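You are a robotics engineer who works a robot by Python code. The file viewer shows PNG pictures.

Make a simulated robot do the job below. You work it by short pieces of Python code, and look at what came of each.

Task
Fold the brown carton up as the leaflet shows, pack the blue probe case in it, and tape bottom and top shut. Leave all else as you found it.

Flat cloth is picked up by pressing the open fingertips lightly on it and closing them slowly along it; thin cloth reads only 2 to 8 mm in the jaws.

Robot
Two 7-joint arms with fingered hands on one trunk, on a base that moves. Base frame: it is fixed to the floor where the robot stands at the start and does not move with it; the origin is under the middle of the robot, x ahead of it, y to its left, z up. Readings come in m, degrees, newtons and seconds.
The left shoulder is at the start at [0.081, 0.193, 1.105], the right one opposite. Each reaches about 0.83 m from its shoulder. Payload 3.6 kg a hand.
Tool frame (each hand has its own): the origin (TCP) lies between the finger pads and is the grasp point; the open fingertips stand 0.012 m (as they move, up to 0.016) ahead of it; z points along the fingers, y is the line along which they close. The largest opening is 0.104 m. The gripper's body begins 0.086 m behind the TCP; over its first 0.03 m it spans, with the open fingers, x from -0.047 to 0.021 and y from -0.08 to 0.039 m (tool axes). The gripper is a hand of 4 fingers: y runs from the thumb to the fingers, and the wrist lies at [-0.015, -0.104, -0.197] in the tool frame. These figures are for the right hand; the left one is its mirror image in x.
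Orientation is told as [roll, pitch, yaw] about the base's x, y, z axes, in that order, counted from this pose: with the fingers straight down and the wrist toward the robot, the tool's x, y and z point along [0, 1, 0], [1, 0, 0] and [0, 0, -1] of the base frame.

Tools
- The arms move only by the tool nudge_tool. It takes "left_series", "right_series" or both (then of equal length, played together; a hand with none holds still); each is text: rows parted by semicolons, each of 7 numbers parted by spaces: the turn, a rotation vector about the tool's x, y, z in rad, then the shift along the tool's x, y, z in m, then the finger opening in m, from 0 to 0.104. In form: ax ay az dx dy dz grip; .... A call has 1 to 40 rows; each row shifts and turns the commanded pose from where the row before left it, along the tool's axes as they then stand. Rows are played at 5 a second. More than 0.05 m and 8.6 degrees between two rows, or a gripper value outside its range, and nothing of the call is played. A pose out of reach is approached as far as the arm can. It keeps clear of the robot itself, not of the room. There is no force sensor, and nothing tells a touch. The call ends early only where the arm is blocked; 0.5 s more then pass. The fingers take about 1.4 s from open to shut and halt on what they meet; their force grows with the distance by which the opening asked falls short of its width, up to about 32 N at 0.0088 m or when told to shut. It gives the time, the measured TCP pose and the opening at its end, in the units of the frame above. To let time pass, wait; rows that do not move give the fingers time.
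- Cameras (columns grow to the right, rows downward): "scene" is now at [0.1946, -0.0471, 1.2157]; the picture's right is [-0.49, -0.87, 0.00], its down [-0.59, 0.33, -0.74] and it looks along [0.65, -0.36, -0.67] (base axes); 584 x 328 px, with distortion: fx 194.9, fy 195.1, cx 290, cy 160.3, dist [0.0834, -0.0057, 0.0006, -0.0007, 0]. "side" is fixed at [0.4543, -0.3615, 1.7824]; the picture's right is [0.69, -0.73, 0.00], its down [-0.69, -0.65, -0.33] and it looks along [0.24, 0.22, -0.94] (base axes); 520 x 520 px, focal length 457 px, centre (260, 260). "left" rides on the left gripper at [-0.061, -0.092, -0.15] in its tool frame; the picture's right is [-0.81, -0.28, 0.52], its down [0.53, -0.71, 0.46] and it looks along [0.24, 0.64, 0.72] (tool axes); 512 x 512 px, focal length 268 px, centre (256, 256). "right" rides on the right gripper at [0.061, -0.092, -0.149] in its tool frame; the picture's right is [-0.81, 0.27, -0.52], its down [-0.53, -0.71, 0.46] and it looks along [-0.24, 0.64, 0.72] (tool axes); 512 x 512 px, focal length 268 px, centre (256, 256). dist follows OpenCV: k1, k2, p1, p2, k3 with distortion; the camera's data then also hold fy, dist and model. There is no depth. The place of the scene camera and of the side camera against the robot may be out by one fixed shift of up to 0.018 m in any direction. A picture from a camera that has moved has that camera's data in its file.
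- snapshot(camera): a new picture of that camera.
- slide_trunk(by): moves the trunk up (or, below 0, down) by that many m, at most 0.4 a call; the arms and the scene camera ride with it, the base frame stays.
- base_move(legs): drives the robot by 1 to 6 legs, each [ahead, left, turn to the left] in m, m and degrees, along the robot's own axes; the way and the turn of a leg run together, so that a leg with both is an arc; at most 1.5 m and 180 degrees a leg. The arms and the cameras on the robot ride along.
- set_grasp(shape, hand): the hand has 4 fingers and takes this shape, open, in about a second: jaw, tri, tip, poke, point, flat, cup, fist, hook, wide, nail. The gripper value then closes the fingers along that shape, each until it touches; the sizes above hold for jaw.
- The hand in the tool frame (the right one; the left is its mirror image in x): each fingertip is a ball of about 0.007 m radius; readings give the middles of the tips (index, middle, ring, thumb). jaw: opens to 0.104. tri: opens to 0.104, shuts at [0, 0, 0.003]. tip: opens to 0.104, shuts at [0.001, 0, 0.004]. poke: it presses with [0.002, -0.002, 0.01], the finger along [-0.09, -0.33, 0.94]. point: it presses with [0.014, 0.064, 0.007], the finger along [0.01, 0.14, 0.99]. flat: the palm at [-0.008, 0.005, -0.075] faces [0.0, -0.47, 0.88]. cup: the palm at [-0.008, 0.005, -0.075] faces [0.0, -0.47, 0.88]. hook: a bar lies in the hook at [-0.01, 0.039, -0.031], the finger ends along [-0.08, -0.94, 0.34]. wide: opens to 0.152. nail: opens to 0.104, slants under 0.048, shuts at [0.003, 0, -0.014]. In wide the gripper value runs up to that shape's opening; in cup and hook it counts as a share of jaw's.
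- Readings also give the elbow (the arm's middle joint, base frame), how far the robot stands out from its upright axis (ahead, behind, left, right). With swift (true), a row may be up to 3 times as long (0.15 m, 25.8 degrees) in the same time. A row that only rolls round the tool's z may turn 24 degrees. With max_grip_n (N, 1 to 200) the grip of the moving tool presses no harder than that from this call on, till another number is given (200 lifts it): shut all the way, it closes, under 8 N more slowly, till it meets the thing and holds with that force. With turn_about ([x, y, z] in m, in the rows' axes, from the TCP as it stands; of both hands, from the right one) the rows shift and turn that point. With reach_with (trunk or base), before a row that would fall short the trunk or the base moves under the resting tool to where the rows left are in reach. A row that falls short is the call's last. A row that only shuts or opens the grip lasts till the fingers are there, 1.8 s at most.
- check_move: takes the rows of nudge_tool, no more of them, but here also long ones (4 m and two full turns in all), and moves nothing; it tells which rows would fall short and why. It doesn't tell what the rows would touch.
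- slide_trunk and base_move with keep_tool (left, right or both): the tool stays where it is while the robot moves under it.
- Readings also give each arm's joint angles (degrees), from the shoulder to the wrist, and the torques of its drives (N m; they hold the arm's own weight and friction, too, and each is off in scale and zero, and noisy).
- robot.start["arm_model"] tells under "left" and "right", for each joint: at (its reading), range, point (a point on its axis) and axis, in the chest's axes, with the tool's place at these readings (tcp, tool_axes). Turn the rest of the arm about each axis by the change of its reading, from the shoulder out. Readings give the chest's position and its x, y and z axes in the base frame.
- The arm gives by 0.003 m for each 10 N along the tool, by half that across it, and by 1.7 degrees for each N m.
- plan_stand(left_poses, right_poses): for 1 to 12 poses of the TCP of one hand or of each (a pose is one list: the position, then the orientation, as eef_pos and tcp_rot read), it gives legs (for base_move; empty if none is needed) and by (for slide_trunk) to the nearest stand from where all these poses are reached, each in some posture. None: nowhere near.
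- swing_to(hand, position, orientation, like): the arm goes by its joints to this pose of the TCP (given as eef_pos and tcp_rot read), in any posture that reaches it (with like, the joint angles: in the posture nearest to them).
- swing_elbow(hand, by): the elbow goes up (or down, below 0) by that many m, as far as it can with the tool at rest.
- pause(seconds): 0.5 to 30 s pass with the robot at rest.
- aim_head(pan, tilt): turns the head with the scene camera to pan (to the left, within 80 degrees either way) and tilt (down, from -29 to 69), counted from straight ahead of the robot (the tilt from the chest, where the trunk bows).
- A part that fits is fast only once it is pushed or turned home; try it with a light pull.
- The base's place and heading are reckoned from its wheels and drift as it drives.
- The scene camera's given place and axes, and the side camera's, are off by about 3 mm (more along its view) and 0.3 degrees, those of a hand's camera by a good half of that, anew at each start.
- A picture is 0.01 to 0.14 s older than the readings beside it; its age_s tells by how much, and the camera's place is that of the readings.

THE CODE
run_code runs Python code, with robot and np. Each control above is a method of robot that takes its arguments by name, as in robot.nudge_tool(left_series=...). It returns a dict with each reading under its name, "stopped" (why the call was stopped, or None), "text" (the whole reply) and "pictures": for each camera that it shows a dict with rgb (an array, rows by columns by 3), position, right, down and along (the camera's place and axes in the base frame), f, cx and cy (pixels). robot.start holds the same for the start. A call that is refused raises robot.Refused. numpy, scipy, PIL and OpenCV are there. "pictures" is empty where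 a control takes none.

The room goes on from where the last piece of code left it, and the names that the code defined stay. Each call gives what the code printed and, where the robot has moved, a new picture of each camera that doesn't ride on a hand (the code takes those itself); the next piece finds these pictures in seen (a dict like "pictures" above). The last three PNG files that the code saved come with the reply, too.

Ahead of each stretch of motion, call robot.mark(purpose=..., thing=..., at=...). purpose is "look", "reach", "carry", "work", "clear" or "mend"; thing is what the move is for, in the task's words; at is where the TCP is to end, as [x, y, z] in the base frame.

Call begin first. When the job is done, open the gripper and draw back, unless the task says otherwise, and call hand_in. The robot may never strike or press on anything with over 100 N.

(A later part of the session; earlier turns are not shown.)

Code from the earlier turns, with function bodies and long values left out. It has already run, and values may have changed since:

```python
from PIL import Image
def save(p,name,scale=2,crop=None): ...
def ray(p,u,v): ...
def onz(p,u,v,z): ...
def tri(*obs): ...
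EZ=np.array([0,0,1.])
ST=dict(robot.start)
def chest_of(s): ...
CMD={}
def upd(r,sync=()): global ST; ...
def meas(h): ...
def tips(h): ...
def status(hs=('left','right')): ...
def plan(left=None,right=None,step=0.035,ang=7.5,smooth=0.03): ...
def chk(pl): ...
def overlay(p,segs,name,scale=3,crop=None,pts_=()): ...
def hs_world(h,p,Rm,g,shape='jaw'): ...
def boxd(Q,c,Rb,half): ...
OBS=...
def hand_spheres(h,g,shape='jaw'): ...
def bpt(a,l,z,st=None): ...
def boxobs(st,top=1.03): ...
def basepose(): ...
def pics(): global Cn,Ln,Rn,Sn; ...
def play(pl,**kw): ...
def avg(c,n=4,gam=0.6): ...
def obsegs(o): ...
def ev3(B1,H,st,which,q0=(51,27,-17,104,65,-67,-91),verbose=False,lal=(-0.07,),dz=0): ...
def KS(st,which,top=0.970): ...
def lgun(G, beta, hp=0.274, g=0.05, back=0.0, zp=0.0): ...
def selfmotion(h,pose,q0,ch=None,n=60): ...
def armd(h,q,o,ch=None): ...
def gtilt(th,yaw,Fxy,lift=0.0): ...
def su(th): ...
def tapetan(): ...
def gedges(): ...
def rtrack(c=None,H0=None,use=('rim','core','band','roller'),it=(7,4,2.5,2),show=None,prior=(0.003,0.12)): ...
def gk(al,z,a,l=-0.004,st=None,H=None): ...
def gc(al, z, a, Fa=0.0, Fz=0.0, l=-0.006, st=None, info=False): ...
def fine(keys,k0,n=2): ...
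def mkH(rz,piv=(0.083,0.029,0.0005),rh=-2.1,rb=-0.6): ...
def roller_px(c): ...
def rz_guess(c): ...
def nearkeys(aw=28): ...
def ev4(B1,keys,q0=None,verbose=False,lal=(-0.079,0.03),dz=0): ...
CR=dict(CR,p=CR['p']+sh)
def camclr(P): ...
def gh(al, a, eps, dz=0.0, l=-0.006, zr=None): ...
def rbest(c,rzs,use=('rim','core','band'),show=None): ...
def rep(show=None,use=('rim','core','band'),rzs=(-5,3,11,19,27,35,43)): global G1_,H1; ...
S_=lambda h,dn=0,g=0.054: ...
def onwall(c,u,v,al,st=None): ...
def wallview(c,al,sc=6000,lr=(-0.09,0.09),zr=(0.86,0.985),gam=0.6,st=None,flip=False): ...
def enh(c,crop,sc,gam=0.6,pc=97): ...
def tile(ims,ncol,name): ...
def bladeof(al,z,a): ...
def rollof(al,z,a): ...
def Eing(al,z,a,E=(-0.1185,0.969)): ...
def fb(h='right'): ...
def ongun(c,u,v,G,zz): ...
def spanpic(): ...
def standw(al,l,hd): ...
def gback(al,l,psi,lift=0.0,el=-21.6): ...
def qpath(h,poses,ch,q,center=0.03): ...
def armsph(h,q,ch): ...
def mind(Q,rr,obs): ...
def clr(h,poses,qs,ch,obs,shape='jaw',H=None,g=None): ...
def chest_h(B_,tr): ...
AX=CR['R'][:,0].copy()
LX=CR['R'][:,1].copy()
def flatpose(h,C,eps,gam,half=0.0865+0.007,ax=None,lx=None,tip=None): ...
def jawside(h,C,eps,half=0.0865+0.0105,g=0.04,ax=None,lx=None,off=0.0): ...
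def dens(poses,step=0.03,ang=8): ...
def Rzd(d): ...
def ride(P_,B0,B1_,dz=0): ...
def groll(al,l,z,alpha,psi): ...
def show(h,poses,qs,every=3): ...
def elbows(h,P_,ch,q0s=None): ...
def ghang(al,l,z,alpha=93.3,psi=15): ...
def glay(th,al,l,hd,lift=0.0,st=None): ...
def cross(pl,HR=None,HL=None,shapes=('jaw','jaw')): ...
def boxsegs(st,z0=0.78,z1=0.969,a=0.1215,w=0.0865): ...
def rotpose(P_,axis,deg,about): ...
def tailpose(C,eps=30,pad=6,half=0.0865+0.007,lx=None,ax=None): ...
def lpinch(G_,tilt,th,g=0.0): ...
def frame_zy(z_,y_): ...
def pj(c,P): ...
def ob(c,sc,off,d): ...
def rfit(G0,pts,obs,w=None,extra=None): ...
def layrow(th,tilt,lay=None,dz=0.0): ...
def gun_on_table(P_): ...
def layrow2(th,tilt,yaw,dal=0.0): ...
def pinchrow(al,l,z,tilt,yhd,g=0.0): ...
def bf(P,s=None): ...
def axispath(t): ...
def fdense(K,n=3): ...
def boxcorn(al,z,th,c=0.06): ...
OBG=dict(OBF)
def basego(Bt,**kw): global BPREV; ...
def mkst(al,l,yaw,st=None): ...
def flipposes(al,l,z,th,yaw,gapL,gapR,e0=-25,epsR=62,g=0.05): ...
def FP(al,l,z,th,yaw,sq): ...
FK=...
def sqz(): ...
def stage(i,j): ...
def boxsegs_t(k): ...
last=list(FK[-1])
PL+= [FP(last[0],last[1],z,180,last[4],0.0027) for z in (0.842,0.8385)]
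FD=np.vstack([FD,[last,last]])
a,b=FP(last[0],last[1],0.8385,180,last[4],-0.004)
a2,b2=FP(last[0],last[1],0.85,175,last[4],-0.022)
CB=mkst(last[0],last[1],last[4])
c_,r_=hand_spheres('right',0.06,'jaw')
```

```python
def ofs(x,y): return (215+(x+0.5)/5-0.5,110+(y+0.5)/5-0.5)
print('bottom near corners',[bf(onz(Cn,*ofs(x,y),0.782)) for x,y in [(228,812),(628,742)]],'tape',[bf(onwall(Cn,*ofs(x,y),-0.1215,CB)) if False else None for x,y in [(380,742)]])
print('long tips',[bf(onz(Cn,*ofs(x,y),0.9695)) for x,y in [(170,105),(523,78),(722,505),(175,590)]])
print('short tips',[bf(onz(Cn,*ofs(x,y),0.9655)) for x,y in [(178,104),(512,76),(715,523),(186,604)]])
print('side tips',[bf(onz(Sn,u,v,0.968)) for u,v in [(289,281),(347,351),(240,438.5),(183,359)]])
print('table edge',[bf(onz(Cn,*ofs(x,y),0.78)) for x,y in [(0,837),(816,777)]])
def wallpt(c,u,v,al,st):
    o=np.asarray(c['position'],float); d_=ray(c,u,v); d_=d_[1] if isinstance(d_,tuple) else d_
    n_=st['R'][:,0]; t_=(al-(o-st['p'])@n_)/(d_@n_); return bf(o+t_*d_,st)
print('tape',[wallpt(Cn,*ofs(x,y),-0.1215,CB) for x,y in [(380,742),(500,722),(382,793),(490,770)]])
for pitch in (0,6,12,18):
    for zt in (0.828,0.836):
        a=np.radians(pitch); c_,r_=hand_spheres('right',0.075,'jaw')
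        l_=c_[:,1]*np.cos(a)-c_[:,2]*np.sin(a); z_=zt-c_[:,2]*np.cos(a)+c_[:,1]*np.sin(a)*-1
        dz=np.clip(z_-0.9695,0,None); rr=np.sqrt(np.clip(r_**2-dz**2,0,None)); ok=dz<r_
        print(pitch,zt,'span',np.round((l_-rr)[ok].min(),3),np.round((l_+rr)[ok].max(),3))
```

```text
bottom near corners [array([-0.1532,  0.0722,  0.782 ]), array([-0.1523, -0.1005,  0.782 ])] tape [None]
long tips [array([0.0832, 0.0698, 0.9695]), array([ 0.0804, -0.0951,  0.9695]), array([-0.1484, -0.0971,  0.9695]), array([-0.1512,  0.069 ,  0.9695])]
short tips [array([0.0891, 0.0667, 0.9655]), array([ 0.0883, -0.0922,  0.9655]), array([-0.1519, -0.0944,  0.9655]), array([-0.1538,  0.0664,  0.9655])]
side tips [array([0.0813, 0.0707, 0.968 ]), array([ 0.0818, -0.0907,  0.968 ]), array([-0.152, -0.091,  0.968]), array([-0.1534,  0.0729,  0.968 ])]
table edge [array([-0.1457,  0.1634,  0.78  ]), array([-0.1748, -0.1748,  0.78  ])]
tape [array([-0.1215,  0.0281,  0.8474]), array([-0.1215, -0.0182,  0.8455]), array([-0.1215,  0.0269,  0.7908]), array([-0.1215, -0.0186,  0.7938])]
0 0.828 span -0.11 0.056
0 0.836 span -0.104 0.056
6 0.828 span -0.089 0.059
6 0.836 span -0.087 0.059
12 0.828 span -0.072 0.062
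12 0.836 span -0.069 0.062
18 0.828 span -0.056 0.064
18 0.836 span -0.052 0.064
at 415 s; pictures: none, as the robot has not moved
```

```python
CB=mkst(-0.033,-0.012,0.3)
CASE=(0.304,-0.073,74.0)
def casepose(al,l,z,hd,pitch=7,g=0.09,st=None):
    "hd = heading of the case's length in the box frame; tool y is hd-90"
    a=np.radians(hd-90); yh=np.array([np.cos(a),np.sin(a),0]); p_=np.radians(pitch)
    Rm=frame_zy(-np.cos(p_)*EZ-np.sin(p_)*yh, np.cos(p_)*yh-np.sin(p_)*EZ)
    return (bpt(al,l,z,CR if st is None else st)+Rm@np.array([0.004,0,0]),Rm,g)
BC_=standw(-0.37,0.09,-4); B0=basepose().copy(); ch0=chest_of(ST); chC=chest_h(BC_,0.04)
PRc=ride(casepose(CASE[0],CASE[1],0.985,CASE[2]),BC_,B0)
cr=tuple(CMD['right']); cl=tuple(CMD['left'])
R_a=(cr[0]+0.11*EZ-0.03*LX,dens([cr,PRc],1,12)[3][1],0.104)
RLd=frame_zy((0,0,-1),(0,-1,0))
L_p=(bpt(-0.13,0.20,1.03,CR),RLd,0.03)
L_a=(cl[0]+0.07*EZ+0.02*LX-0.03*AX,dens([cl,L_p],1,15)[3][1],0.04)
pl=plan(left=[L_a,L_p],right=[R_a,(bpt(0.04,-0.13,1.03,CR),dens([cr,PRc],1,12)[7][1],0.104),(PRc[0],PRc[1],0.104)])
OBB=dict(OBG); OBB['box']=boxobs(CB,0.97)
QE={}
for h in ('left','right'):
    qs=qpath(h,pl[h],ch0,np.array(ST[h+'_joint angles']),center=0.005); show(h,pl[h],qs,4); print(clr(h,pl[h],qs,ch0,OBB)); QE[h]=qs[-1][0]
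a=ride(L_p,B0,BC_); print('left after step',bf(a[0]),mind(*hs_world('left',*a),OBB),mind(*armsph('left',QE['left'],chC),OBB))
pp=dens([ride(PRc,B0,BC_),casepose(CASE[0],CASE[1],0.826,CASE[2])]); qs=qpath('right',pp,chC,QE['right'],center=0.005); show('R',pp,qs); print(clr('right',pp,qs,chC,OBB))
```

```text
left 0 [-0.04   0.108  0.862] e 0.000 m 21 [ 81  48 -70  83 140 -80 151] el [-0.21  0.45  1.01] wr [0.03 0.31 0.93]
left 4 [-0.062  0.122  0.911] e 0.000 m 0 [ 113   63 -108  107  160  -54  171] el [-0.23  0.51  1.11] wr [-0.03  0.32  1.  ]
left 8 [-0.081  0.143  0.947] e 0.177 m 0 [ 157   62 -147  122  164  -39  172] el [-0.25  0.51  1.22] wr [-0.08  0.32  1.09]
left 12 [-0.101  0.166  0.98 ] e 0.465 m 0 [ 170   61 -147  137  164  -26  172] el [-0.27  0.51  1.25] wr [-0.13  0.28  1.15]
left 16 [-0.12   0.189  1.013] e 0.661 m 0 [ 170   54 -147  144  164  -13  172] el [-0.25  0.49  1.28] wr [-0.17  0.24  1.14]
left 18 [-0.13  0.2   1.03] e 0.766 m 0 [ 170   48 -147  144  164   -6  172] el [-0.24  0.46  1.3 ] wr [-0.17  0.23  1.14]
{('hand', 'table'): (0.052, 0), ('hand', 'leaflet'): (0.012, 0), ('hand', 'box'): (0.019, 0), ('arm', 'leaflet'): (0.016, 0)}
right 0 [-0.078 -0.128  0.922] e 0.000 m 23 [ 91  84 -80 121 118 -38  84] el [-0.38 -0.45  1.12] wr [-0.14 -0.31  1.04]
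right 4 [-0.078 -0.149  0.998] e 0.000 m 20 [ 97  82 -61 123 105 -65  91] el [-0.37 -0.44  1.13] wr [-0.13 -0.29  1.16]
right 8 [-0.028 -0.143  1.02 ] e 0.000 m 28 [111  65 -65 116  91 -84  87] el [-0.28 -0.42  1.13] wr [-0.08 -0.23  1.22]
right 12 [ 0.034 -0.131  1.028] e 0.000 m 25 [125  50 -79 106  78 -89  76] el [-0.22 -0.37  1.17] wr [-0.03 -0.16  1.24]
right 16 [ 0.134 -0.102  1.001] e 0.000 m 30 [124  33 -84  82  69 -84  64] el [-0.16 -0.29  1.17] wr [ 0.06 -0.1   1.21]
right 18 [ 0.185 -0.086  0.985] e 0.000 m 34 [122  22 -83  66  64 -81  56] el [-0.13 -0.24  1.16] wr [ 0.1  -0.08  1.19]
{('hand', 'teal'): (0.043, 0), ('hand', 'box'): (0.01, 0)}
left after step [-0.0051  0.2224  1.03  ] {'table': 0.24, 'teal': 0.447, 'leaflet': 0.157, 'case': 0.381, 'gun': 0.222, 'handle': 0.249, 'box': 0.13} {'table': 0.298, 'teal': 0.458, 'leaflet': 0.198, 'case': 0.445, 'gun': 0.297, 'handle': 0.326, 'box': 0.157}
R 0 [ 0.305 -0.069  0.985] e 0.000 m 35 [120  21 -82  63  63 -80  54] el [-0.02 -0.21  1.16] wr [ 0.22 -0.06  1.19]
R 3 [ 0.305 -0.069  0.906] e 0.000 m 40 [111  21 -81  64  56 -75  57] el [-0.02 -0.21  1.11] wr [ 0.22 -0.06  1.11]
R 6 [ 0.305 -0.069  0.826] e 0.000 m 42 [102  19 -79  59  49 -68  57] el [-0.03 -0.2   1.06] wr [ 0.22 -0.06  1.03]
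R 6 [ 0.305 -0.069  0.826] e 0.000 m 42 [102  19 -79  59  49 -68  57] el [-0.03 -0.2   1.06] wr [ 0.22 -0.06  1.03]
{('hand', 'table'): (0.03, 6), ('hand', 'case'): (0.002, 6), ('hand', 'gun'): (0.022, 6), ('arm', 'box'): (0.028, 6)}
at 415 s; pictures: none, as the robot has not moved
```

```python
L_a=(bpt(-0.05,0.125,0.90,CR),frame_zy((0,-0.97,-0.25),(-0.35,0.25,-0.9)),0.04)
L_b=(bpt(-0.07,0.16,0.97,CR),frame_zy((0,-0.6,-0.8),(0.75,0.5,-0.4)),0.03)
L_p=(bpt(-0.10,0.20,1.02,CR),frame_zy((0,-0.1,-1),(0.77,-0.64,0)),0.02)
pl=plan(left=[L_a,L_b,L_p],right=[R_a,(bpt(0.04,-0.13,1.03,CR),dens([cr,PRc],1,12)[7][1],0.104),(PRc[0],PRc[1],0.104)])
h='left'
for cen in (0.0,0.01):
    qs=qpath(h,pl[h],ch0,np.array(ST[h+'_joint angles']),center=cen); show(h,pl[h],qs,4); print(clr(h,pl[h],qs,ch0,OBB))
a=ride(L_p,B0,BC_); print('left after step',bf(a[0]),mind(*hs_world('left',*a),OBB),mind(*armsph('left',qs[-1][0],chC),OBB))
print(chk(pl))
```

```text
left 0 [-0.038  0.108  0.859] e 0.000 m 24 [ 88  48 -78  83 139 -78 139] el [-0.2   0.45  1.03] wr [0.04 0.3  0.94]
left 4 [-0.048  0.122  0.894] e 0.000 m 31 [103  59 -87 106 122 -63 140] el [-0.22  0.49  1.09] wr [-0.02  0.29  1.04]
left 8 [-0.056  0.136  0.921] e 0.000 m 25 [112  62 -88 119 102 -66 141] el [-0.22  0.5   1.12] wr [-0.05  0.27  1.1 ]
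left 12 [-0.064  0.149  0.948] e 0.000 m 12 [119  64 -88 131  84 -72 138] el [-0.23  0.51  1.14] wr [-0.11  0.24  1.15]
left 16 [-0.072  0.162  0.972] e 0.000 m 1 [124  66 -89 143  68 -76 128] el [-0.24  0.51  1.15] wr [-0.16  0.24  1.16]
left 20 [-0.082  0.176  0.99 ] e 0.000 m 0 [127  72 -88 144  71 -69  95] el [-0.27  0.53  1.16] wr [-0.17  0.26  1.18]
left 24 [-0.092  0.19   1.007] e 0.000 m 0 [129  77 -87 143  79 -63  59] el [-0.3   0.54  1.16] wr [-0.17  0.28  1.19]
left 27 [-0.1   0.2   1.02] e 0.000 m 1 [131  80 -85 142  88 -60  31] el [-0.31  0.55  1.16] wr [-0.17  0.3   1.21]
{('hand', 'table'): (0.042, 0), ('hand', 'leaflet'): (0.017, 0), ('hand', 'box'): (0.022, 0), ('arm', 'leaflet'): (0.022, 0)}
left 0 [-0.038  0.108  0.859] e 0.000 m 29 [ 82  47 -69  83 134 -81 142] el [-0.21  0.45  1.01] wr [0.04 0.3  0.94]
left 4 [-0.048  0.122  0.894] e 0.000 m 32 [105  59 -91 106 124 -62 139] el [-0.22  0.49  1.09] wr [-0.02  0.29  1.04]
left 8 [-0.056  0.136  0.921] e 0.000 m 25 [113  62 -90 119 103 -66 141] el [-0.22  0.5   1.12] wr [-0.05  0.27  1.1 ]
left 12 [-0.064  0.149  0.948] e 0.000 m 12 [107  63 -74 131  82 -78 137] el [-0.23  0.5   1.11] wr [-0.11  0.24  1.15]
left 16 [-0.072  0.162  0.972] e 0.000 m 1 [107  65 -71 143  67 -83 125] el [-0.24  0.51  1.12] wr [-0.16  0.24  1.16]
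left 20 [-0.082  0.176  0.99 ] e 0.000 m 0 [107  71 -67 144  70 -76  92] el [-0.27  0.53  1.12] wr [-0.17  0.26  1.18]
left 24 [-0.092  0.19   1.007] e 0.000 m 0 [105  76 -60 143  78 -69  58] el [-0.29  0.54  1.13] wr [-0.17  0.28  1.19]
left 27 [-0.1   0.2   1.02] e 0.000 m 1 [103  78 -55 142  87 -66  31] el [-0.3   0.54  1.13] wr [-0.17  0.3   1.21]
{('hand', 'table'): (0.042, 0), ('hand', 'leaflet'): (0.017, 0), ('hand', 'box'): (0.022, 0), ('arm', 'leaflet'): (0.022, 0)}
left after step [0.0248 0.2219 1.02  ] {'table': 0.23, 'teal': 0.457, 'leaflet': 0.136, 'case': 0.367, 'gun': 0.206, 'handle': 0.224, 'box': 0.132} {'table': 0.311, 'teal': 0.565, 'leaflet': 0.182, 'case': 0.507, 'gun': 0.363, 'handle': 0.372, 'box': 0.261}
check 28 rows: every row is in reach
left fingertips at the last pose, as now bent (base frame): [[0.525, -0.109, 1.016], [0.537, -0.098, 1.015], [0.55, -0.087, 1.018], [0.486, -0.056, 1.012]]
right fingertips at the last pose, as now bent (base frame): [[0.806, -0.421, 0.974], [0.739, -0.418, 1.039], [0.731, -0.43, 1.045], [0.782, -0.406, 1.004]]
True
at 415 s; pictures: scene, side
```

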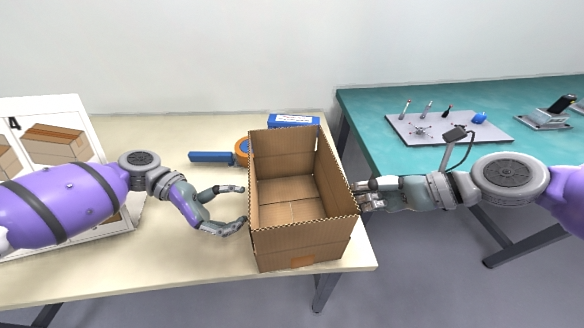

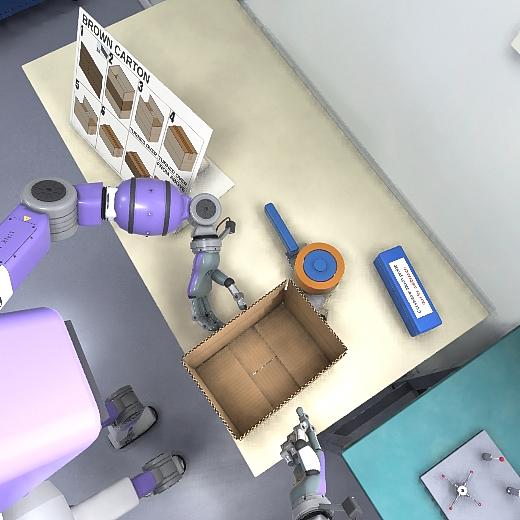

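```python
L_a=(bpt(-0.04,0.125,0.90,CR),L_a[1],0.04)
L_b=(bpt(-0.025,0.155,0.975,CR),L_b[1],0.03)
L_p=(bpt(-0.02,0.19,1.02,CR),L_p[1],0.02)
pl=plan(left=[L_a,L_b,L_p],right=[R_a,(bpt(0.04,-0.13,1.03,CR),dens([cr,PRc],1,12)[7][1],0.104),(PRc[0],PRc[1],0.104)])
qs=qpath('left',pl['left'],ch0,np.array(ST['left_joint angles']),center=0.003); c_=clr('left',pl['left'],qs,ch0,OBB); print(min(q[2] for q in qs),c_)
a=ride(L_p,B0,BC_); print('left after step',bf(a[0]),mind(*hs_world('left',*a),OBB),mind(*armsph('left',qs[-1][0],chC),OBB))
assert min(v[0] for v in c_.values())>0.008
robot.mark(purpose='reach',thing='blue probe case',at=[float(x) for x in casepose(CASE[0],CASE[1],0.826,CASE[2])[0]])
play(pl)
upd(robot.set_grasp(shape='jaw',hand='right')); CMD['right'][2]=0.104
print(mind(*armsph('left',np.array(ST['left_joint angles']),chC),OBB),mind(*armsph('right',np.array(ST['right_joint angles']),chC),OBB))
basego(BC_); status(); pics()
overlay(Rn,obsegs(OBS['case']),'r.png',2)
```

```text
11.266272515234505 {('hand', 'table'): (0.042, 0), ('hand', 'leaflet'): (0.017, 0), ('hand', 'box'): (0.022, 0), ('arm', 'leaflet'): (0.021, 0)}
left after step [0.1047 0.2105 1.02  ] {'table': 0.23, 'teal': 0.452, 'leaflet': 0.116, 'case': 0.309, 'gun': 0.182, 'handle': 0.194, 'box': 0.123} {'table': 0.301, 'teal': 0.56, 'leaflet': 0.137, 'case': 0.458, 'gun': 0.336, 'handle': 0.338, 'box': 0.254}
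{'table': 0.319, 'teal': 0.557, 'leaflet': 0.137, 'case': 0.456, 'gun': 0.333, 'handle': 0.336, 'box': 0.25} {'table': 0.324, 'teal': 0.23, 'leaflet': 0.42, 'case': 0.278, 'gun': 0.282, 'handle': 0.359, 'box': 0.144}
None [  0.2274  -0.1421 -13.3   ] [  0.2239  -0.1418 -13.5   ]
left pos [ 0.7146 -0.1033  1.0167] rpy [ -4.1  -4.  -49.4] err mm [ 0.  -1.6 -2.5] deg [-0.  -0.4  0.5] gap 0.0213
   q [118.4, 68.1, -75.1, 126.6, 84.3, -62.1, 26.3] tau [10.06, 0.24, 5.6, 0.75, 0.12, 0.61, -0.01]
right pos [ 0.8656 -0.4132  0.9808] rpy [  0.2   6.9 -25.7] err mm [ 0.3 -4.2 -3.5] deg [ 0.2 -0.2 -0.2] gap 0.1015
   q [123.0, 23.1, -86.1, 66.0, 65.6, -78.5, 56.8] tau [20.87, -0.33, 8.3, -0.19, -0.49, 0.34, 0.05]
t 423.1 base [0.2274, -0.1421, -13.3] chest [0.2834, -0.156, 1.1527] [0.8424, -0.1999, -0.5005]
at 423 s; pictures: scene, side, r.png
```

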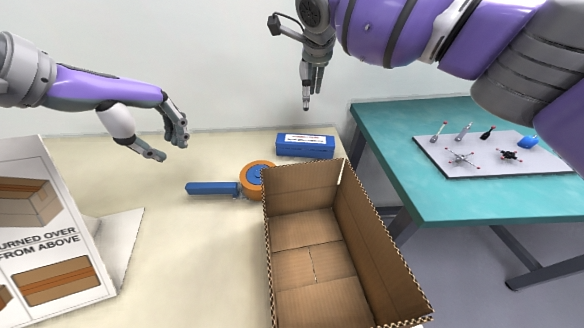

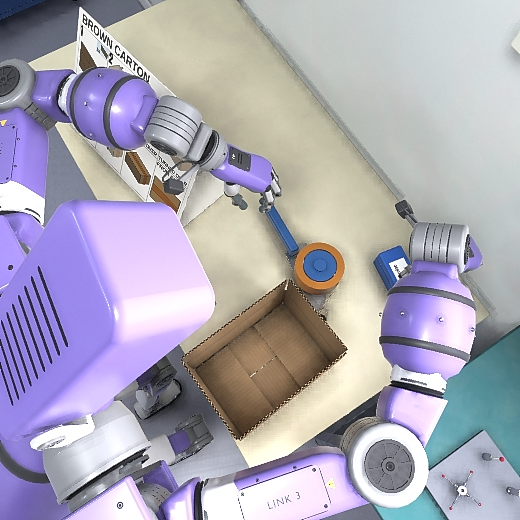

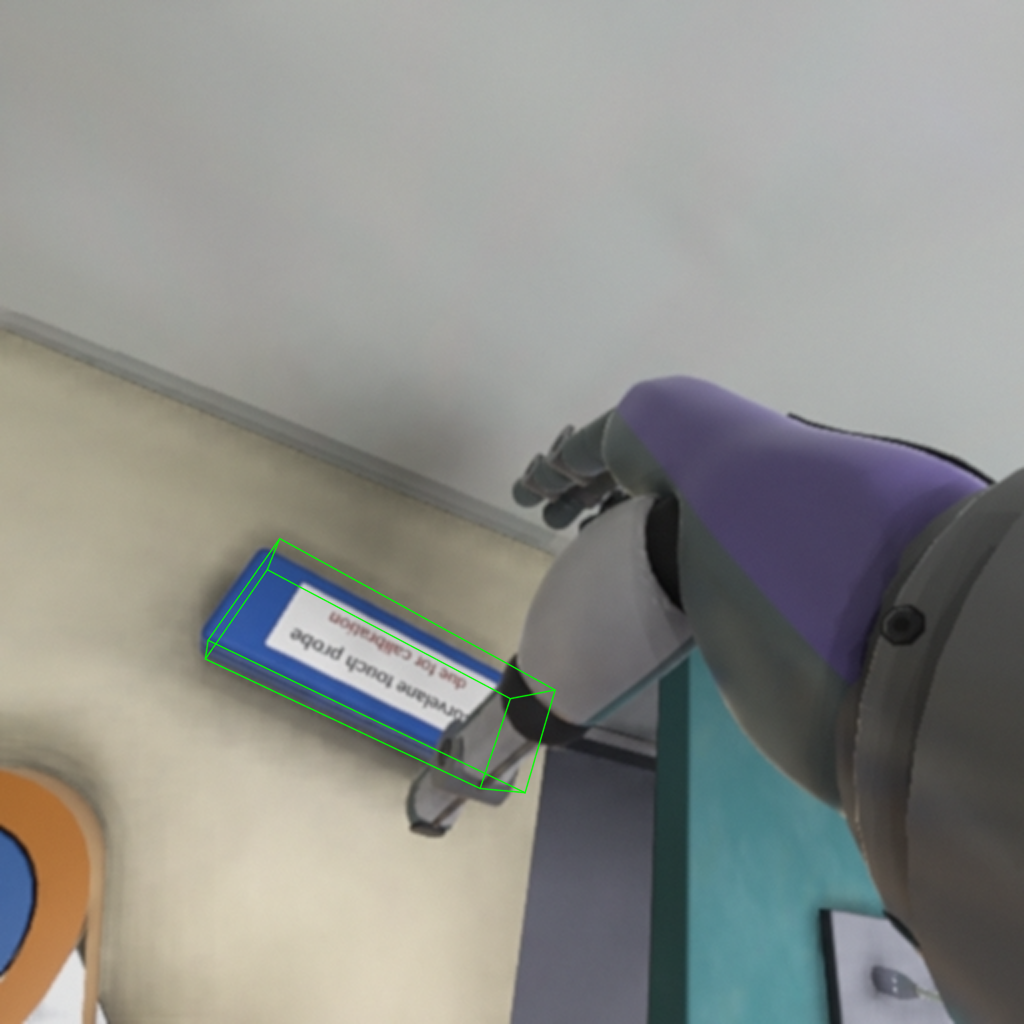

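```python
Ra=avg('right',6,1.0); Ca=avg('scene',6,1.0)
Image.fromarray(enh(Ra,(90,260,270,390),6,0.8)).save('r.png')
Image.fromarray(enh(Ca,(265,120,345,170),12,0.8)).save('c.png')
```

```text
at 423 s; pictures: r.png, c.png
```

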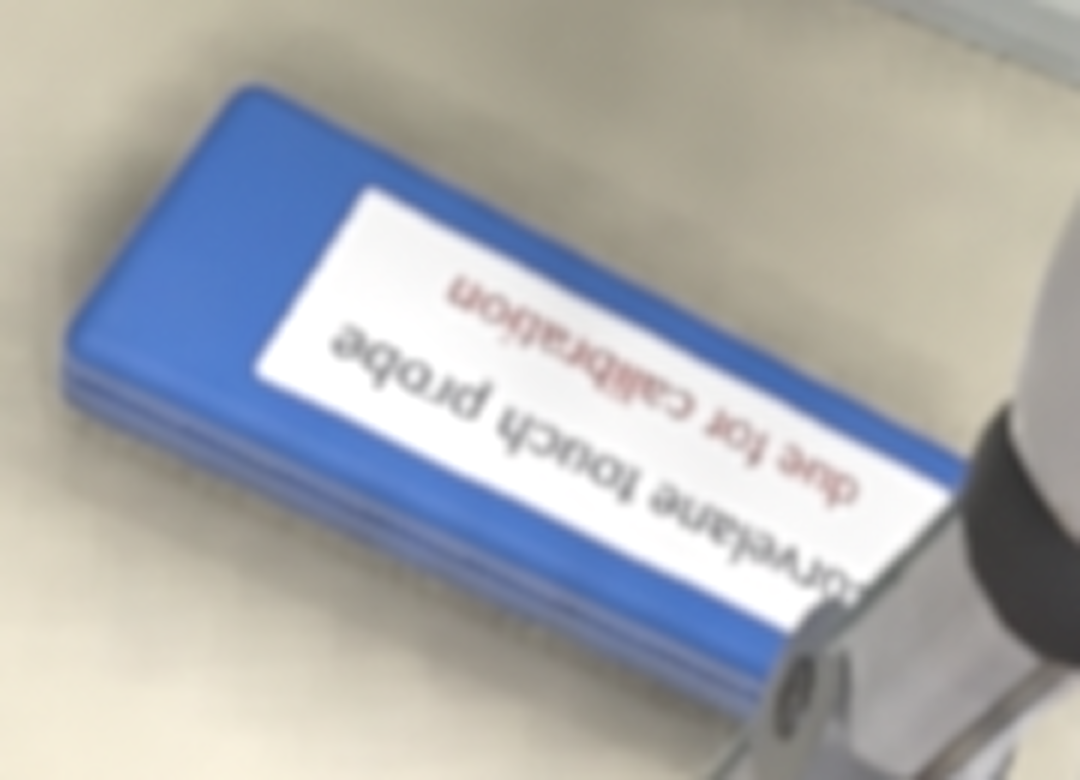

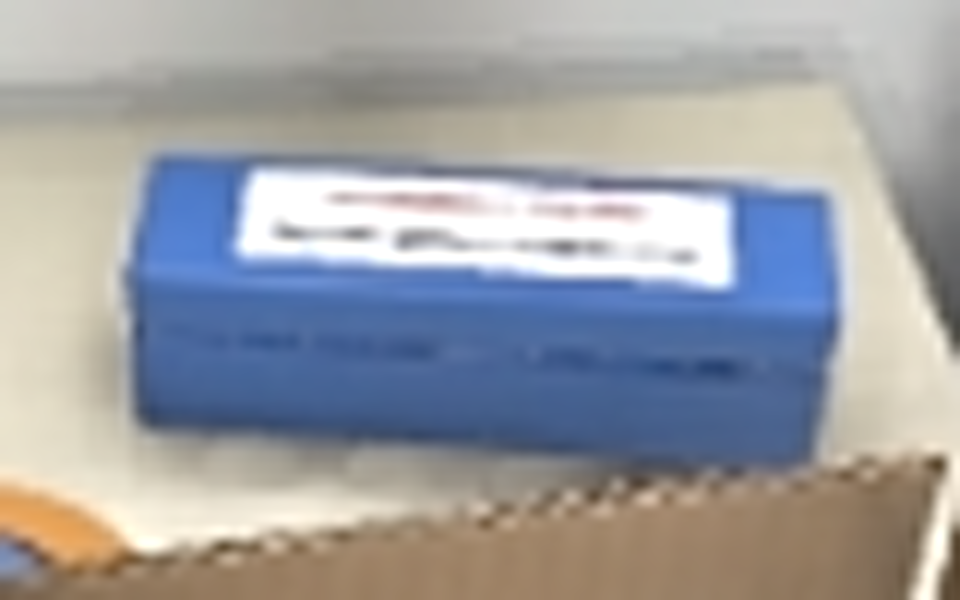

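```python
def pr(x,y): return (90+(x+0.5)/6-0.5,260+(y+0.5)/6-0.5)
def pc_(x,y): return (265+(x+0.5)/12-0.5,120+(y+0.5)/12-0.5)
for a,b in [((370,183),(247,168)),((250,373),(237,255))]:
    t_=tri((Rn,*pr(*a)),(Cn,*pc_(*b))); print(t_ if not isinstance(t_,tuple) else (bf(t_[0]),t_[1:]))
for z in (0.839,):
    print('R',[bf(onz(Rn,*pr(*p),z)) for p in [(245,72),(52,350),(965,455),(765,680),(370,183),(250,373),(950,492),(790,632)]])
    print('C',[bf(onz(Cn,*pc_(*p),z)) for p in [(148,150),(128,275),(833,188),(840,318),(247,168),(237,255),(733,198),(735,285)]])
print('bottom',bf(onz(Rn,*pr(58,400),0.78)),bf(onz(Cn,*pc_(133,425),0.78)),bf(onz(Cn,*pc_(815,465),0.78)))
```

```text
(array([ 0.3463, -0.0153,  0.8433]), ([0.0009156431245750023, 0.000915643124575025],))
(array([ 0.3099, -0.0063,  0.8432]), ([0.00014406251163501704, 0.00014406251163492768],))
R [array([0.362 , 0.0093, 0.839 ]), array([0.3084, 0.0231, 0.839 ]), array([ 0.3212, -0.1428,  0.839 ]), array([ 0.2744, -0.1067,  0.839 ]), array([ 0.3475, -0.0166,  0.839 ]), array([ 0.3107, -0.0066,  0.839 ]), array([ 0.3134, -0.1403,  0.839 ]), array([ 0.283 , -0.1102,  0.839 ])]
C [array([0.3645, 0.0109, 0.839 ]), array([0.3115, 0.0228, 0.839 ]), array([ 0.3161, -0.1726,  0.839 ]), array([ 0.2638, -0.1568,  0.839 ]), array([ 0.3519, -0.0152,  0.839 ]), array([ 0.315 , -0.0068,  0.839 ]), array([ 0.3165, -0.1444,  0.839 ]), array([ 0.281 , -0.1341,  0.839 ])]
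bottom [0.31  0.022 0.78 ] [0.3164 0.0238 0.78  ] [ 0.2689 -0.1616  0.78  ]
at 423 s; pictures: none, as the robot has not moved
```

```python
def resync(hs=('left','right')):
    for h in hs:
        m=meas(h); CMD[h][0]=m[0].copy(); CMD[h][1]=m[1].copy()
resync()
CASE=(0.3107,-0.075,75.0)
Pg=casepose(CASE[0],CASE[1],0.821,CASE[2],g=0.085)
fR0=fb('right')
play(plan(right=[(Pg[0]+0.04*EZ,Pg[1],0.085),Pg]))
print(bf(meas('right')[0]),bf(tips('right')),fb('right'),bf(np.array(ST['right_elbow'])),mind(*armsph('right',np.array(ST['right_joint angles']),chest_of(ST)),OBB))
fR1=fb('right')
play({'right':[(Pg[0],Pg[1],0.0)]},max_grip_n=22)
print(ST['right_finger_gap'],ST['right_fingertips'],fb('right'))
pics(); save(Rn,'r.png',2)
```

```text
[ 0.311  -0.072   0.8204] [[ 0.3595 -0.0783  0.8108]
 [ 0.3551 -0.0954  0.8096]
 [ 0.3511 -0.1109  0.8134]
 [ 0.2641 -0.0586  0.8222]] [-2.4  1.2  0.4] [-0.0137 -0.2094  1.082 ] {'table': 0.162, 'teal': 0.135, 'leaflet': 0.396, 'case': 0.103, 'gun': 0.111, 'handle': 0.234, 'box': 0.037}
0.0513 [[0.0064, 0.0324, 0.0039], [-0.0107, 0.0324, 0.0043], [-0.0275, 0.0303, -0.0003], [0.0001, -0.0338, 0.0023]] [-3.6  1.2  1.1]
at 426 s; pictures: scene, side, r.png
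```

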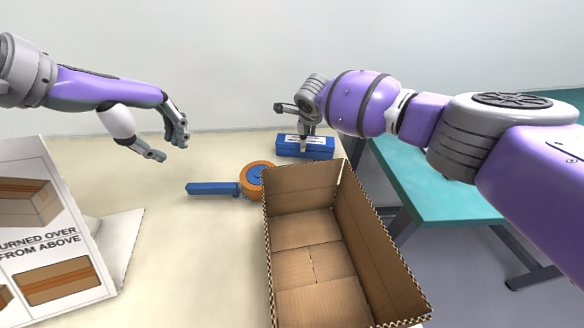

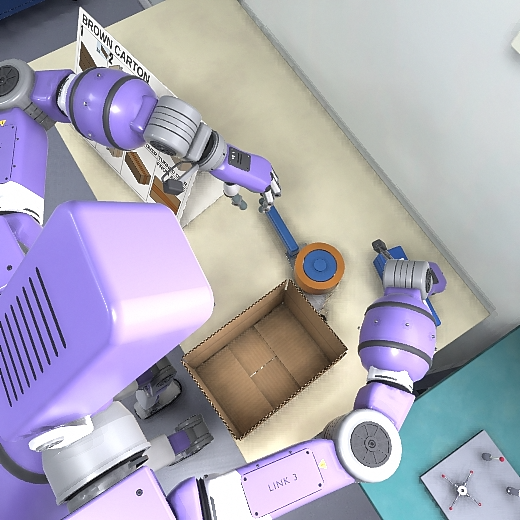

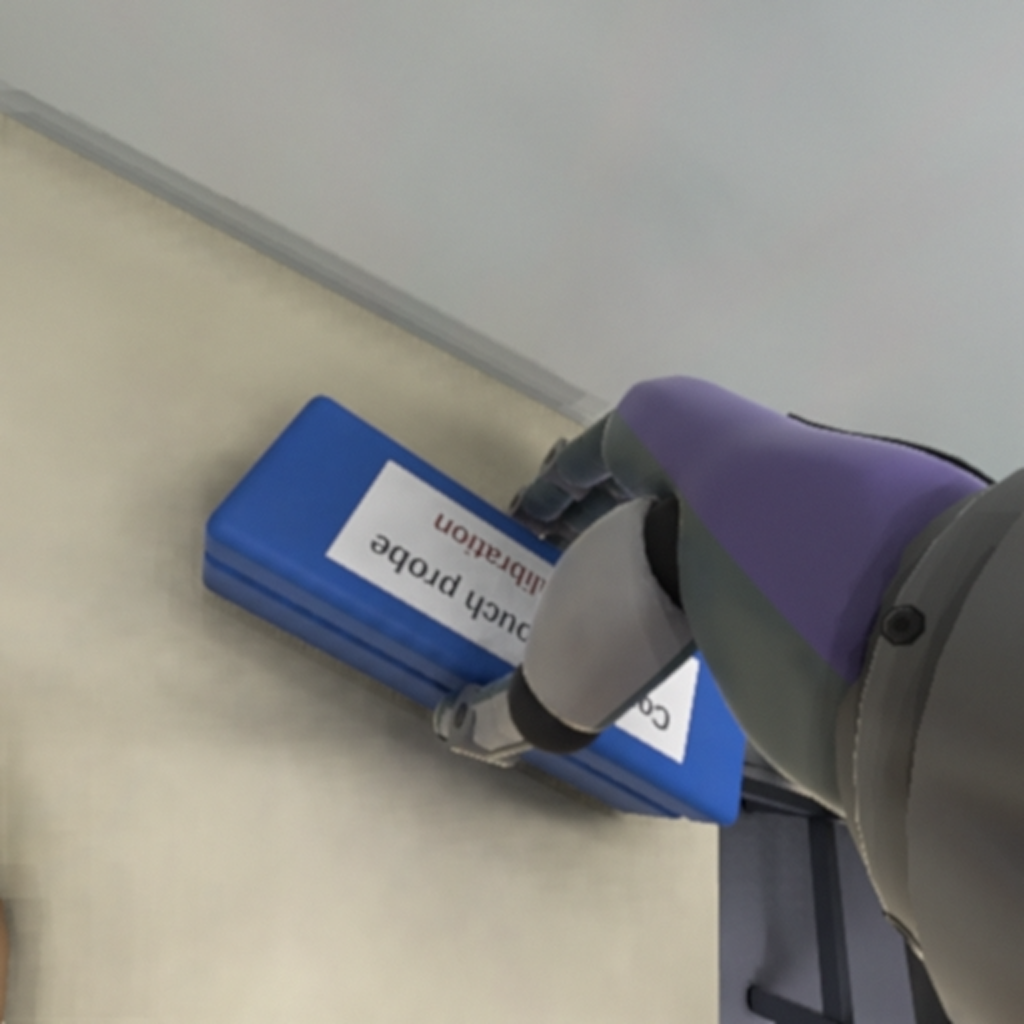

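```python
m=meas('right')
Rc_=Rzd(CASE[2])@CR['R']; HC={'p':m[1].T@(bpt(CASE[0],CASE[1],0.81,CR)-m[0]),'R':m[1].T@Rc_}
def casehand(al,l,z,hd,st=None,g=0.0):
    st=CR if st is None else st
    Rc=Rzd(hd)@st['R']; Rm=Rc@HC['R'].T
    return (bpt(al,l,z,st)-Rm@HC['p'],Rm,g)
def casesegs(G,half=(0.094,0.028,0.03)): return obsegs((G['p'],G['R'],np.array(half)))
def caseof(P_): return {'p':P_[0]+P_[1]@HC['p'],'R':P_[1]@HC['R']}
BK2=standw(-0.505,0.055,-3); B0=basepose().copy()
Pover=casehand(0,0.010,1.025,180,CB); Ppre=ride(Pover,BK2,B0)
cr=tuple(CMD['right'])
pl=plan(right=[(cr[0]+0.012*EZ,cr[1],0.0),(cr[0]+0.09*EZ-0.005*AX,cr[1],0.0),casehand(0.25,-0.04,1.015,115),Ppre],step=0.03)
qs=qpath('right',pl['right'],chest_of(ST),np.array(ST['right_joint angles']),center=0.003); show('R',pl['right'],qs,4); print(clr('right',pl['right'],qs,chest_of(ST),OBB,g=0.05))
def casepts(G): return G['p']+np.array([[x,y,z] for x in np.linspace(-0.094,0.094,7) for y in (-0.028,0.028) for z in (-0.03,0.03)])@G['R'].T
print(min(boxd(casepts(caseof(P_)),*OBB['box']).min() for P_ in pl['right']), bf(Ppre[0]))
robot.mark(purpose='carry',thing='blue probe case (into the carton)',at=[float(x) for x in casehand(0,0.010,0.819,180,CB)[0]])
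play({'right':pl['right'][:3]}); print(fb('right'),ST['right_finger_gap'])
pics(); overlay(Rn,casesegs(caseof(meas('right'))),'r.png',2)
```

```text
R 0 [ 0.31  -0.071  0.851] e 0.000 m 44 [109  21 -87  62  56 -67  58] el [-0.02 -0.22  1.09] wr [ 0.23 -0.06  1.06]
R 4 [ 0.284 -0.058  0.955] e 0.000 m 39 [116  27 -79  75  63 -76  44] el [-0.02 -0.25  1.13] wr [ 0.2  -0.07  1.16]
R 8 [ 0.236 -0.032  1.026] e 0.000 m 36 [120  31 -72  83  79 -78  16] el [-0.04 -0.27  1.15] wr [ 0.17 -0.09  1.23]
R 12 [ 0.169 -0.003  1.031] e 0.000 m 35 [118  34 -69  92  92 -80  -6] el [-0.04 -0.28  1.14] wr [ 0.14 -0.08  1.24]
R 16 [0.102 0.026 1.036] e 0.000 m 31 [118  33 -68  98 105 -84 -27] el [-0.04 -0.28  1.14] wr [ 0.12 -0.05  1.24]
R 16 [0.102 0.026 1.036] e 0.000 m 31 [118  33 -68  98 105 -84 -27] el [-0.04 -0.28  1.14] wr [ 0.12 -0.05  1.24]
{('hand', 'table'): (0.057, 0), ('hand', 'case'): (-0.004, 0), ('hand', 'gun'): (0.05, 0), ('hand', 'box'): (0.051, 16), ('arm', 'box'): (0.056, 0)}
0.02040102597277288 [0.102  0.0261 1.0357]
[-2.2  1.3 -3.6] 0.0463
at 428 s; pictures: scene, side, r.png
```

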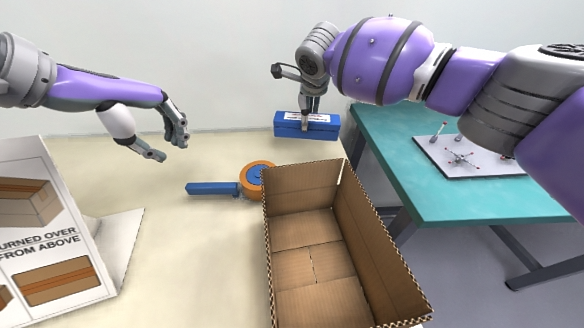

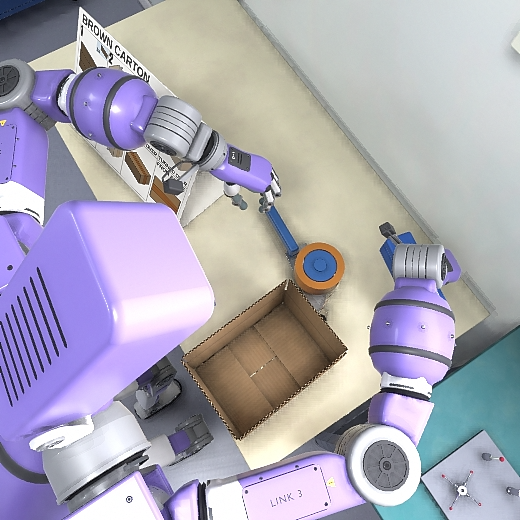

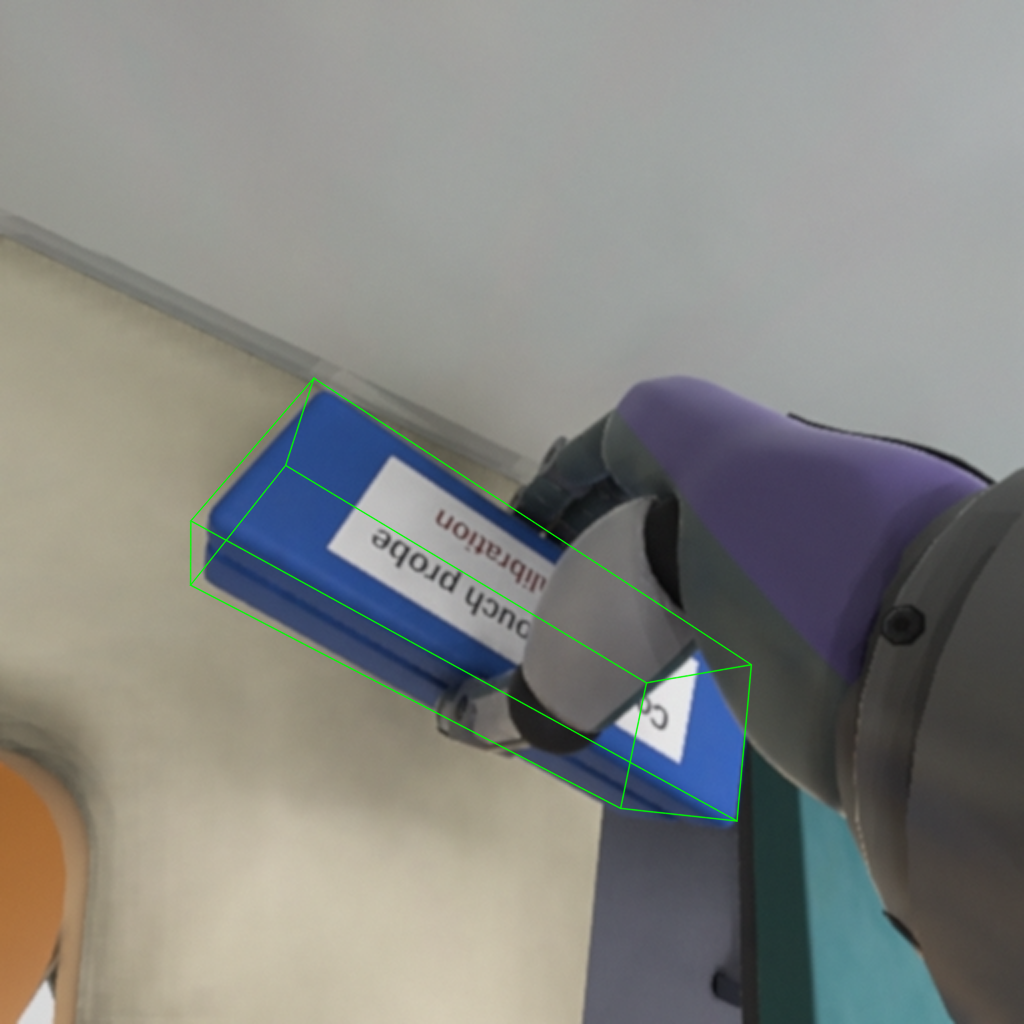

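```python
play({'right':pl['right'][3:]})
basego(BK2); status(); pics(); print(fb('right'),ST['right_finger_gap'])
def opensegs(st,top=0.9695,a=0.1195,w=0.0845):
    return boxsegs(st,0.782,top,a,w)+boxsegs(st,0.883,0.883,a,w)[::3]
segs=opensegs(CB)+casesegs(caseof(meas('right')))
overlay(Rn,segs,'r.png',2); overlay(Cn,segs,'c.png',3,(160,40,440,328))
```

```text
None [  0.0821  -0.1522 -12.7   ] [  0.0849  -0.1541 -12.5   ]
left pos [ 0.5695 -0.109   1.0181] rpy [ -4.2  -3.9 -48.8] err mm [-0.   0.8  1.5] deg [-0.  0.  0.] gap 0.0213
   q [118.6, 68.1, -74.9, 126.6, 84.5, -62.3, 26.3] tau [9.8, -0.04, 5.5, 0.44, 0.09, 0.52, 0.06]
right pos [ 0.5349 -0.2887  1.0359] rpy [ 0.3  6.7 80.4] err mm [-2.2  0.5  0.5] deg [ 0.2 -0.1  0.1] gap 0.0462
   q [119.4, 34.2, -70.4, 98.9, 106.6, -82.1, -26.6] tau [18.57, 0.28, 10.91, -0.35, 0.56, 0.77, 0.11]
t 433.2 base [0.0821, -0.1522, -12.7] chest [0.14, -0.1679, 1.152] [0.8438, -0.1907, -0.5017]
[-0.5 -0.2 -4.4] 0.0462
at 433 s; pictures: scene, side, r.png, c.png
```

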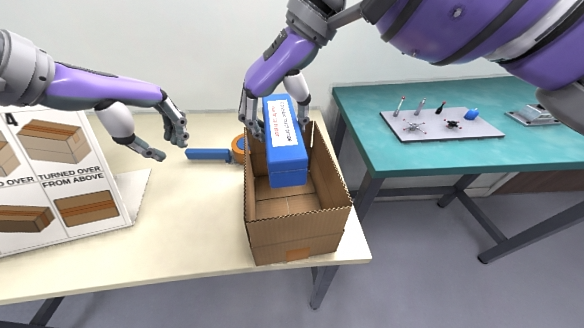

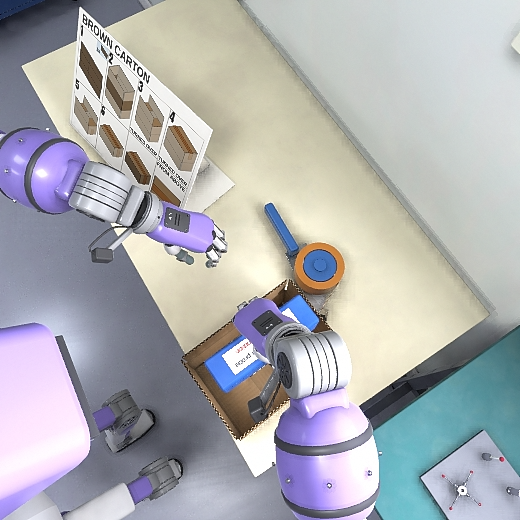

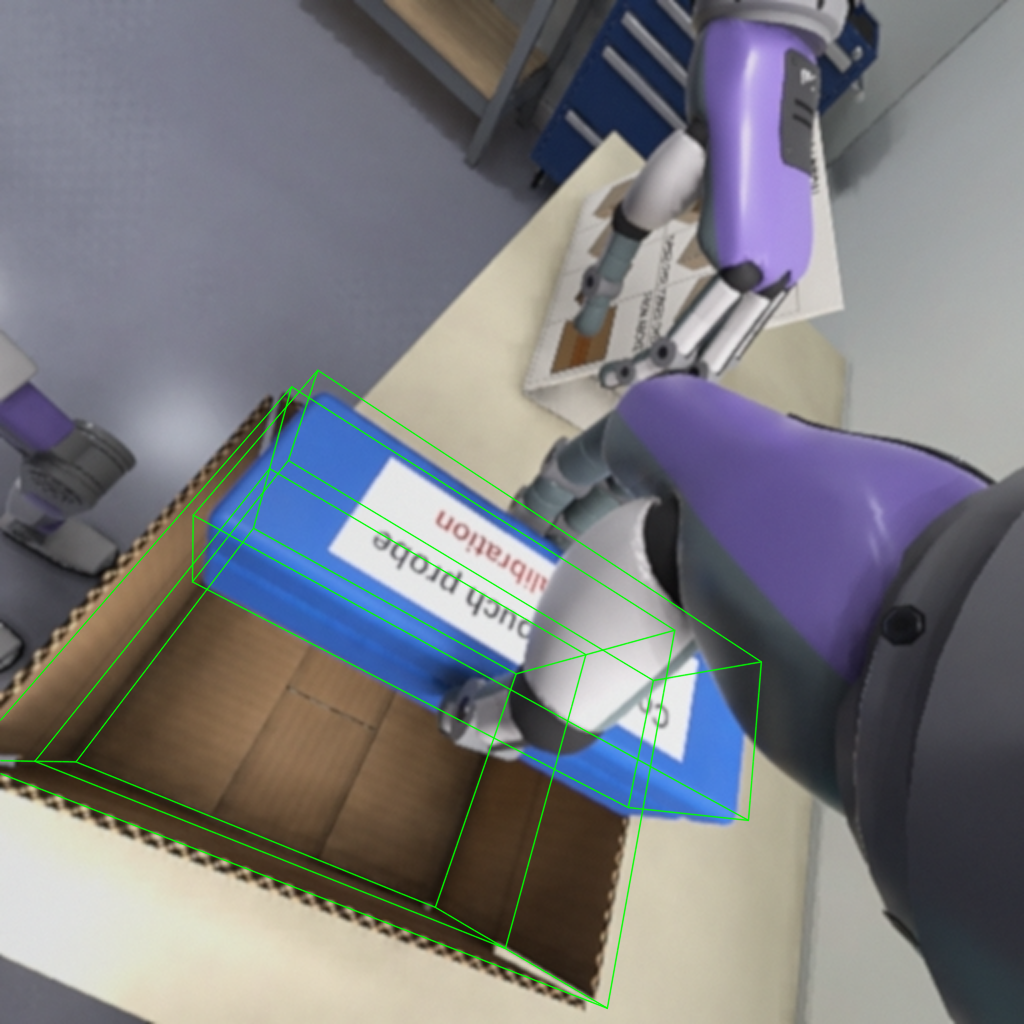

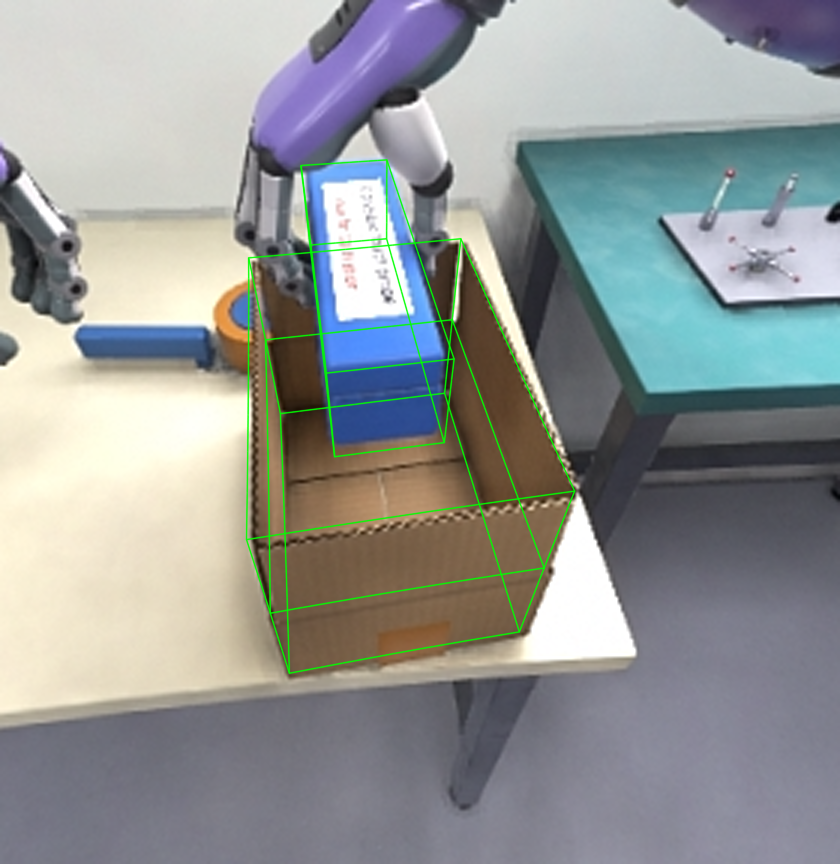

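```python
CB=mkst(-0.038,-0.0145,0.3)
fR0=fb('right')
play(plan(right=[casehand(-0.002,0.011,0.99,180,CB),casehand(-0.002,0.011,0.835,180,CB)],step=0.025))
pics(); print(fb('right'),bf(caseof(meas('right'))['p'],CB))
S1=Sn
play({'right':[casehand(-0.002,0.011,z,180,CB) for z in (0.826,0.821,0.818)]})
pics(); print(fb('right'),bf(caseof(meas('right'))['p'],CB),ST['right_finger_gap'])
overlay(Cn,opensegs(CB),'c.png',3,(160,40,440,328)); save(Rn,'r.png',2)
```

```text
[-1.  -0.5 -3.1] [-0.0035  0.014   0.8352]
[-1.1 -0.2 -4. ] [-0.0038  0.0117  0.8187] 0.0462
at 437 s; pictures: scene, side, c.png, r.png
```

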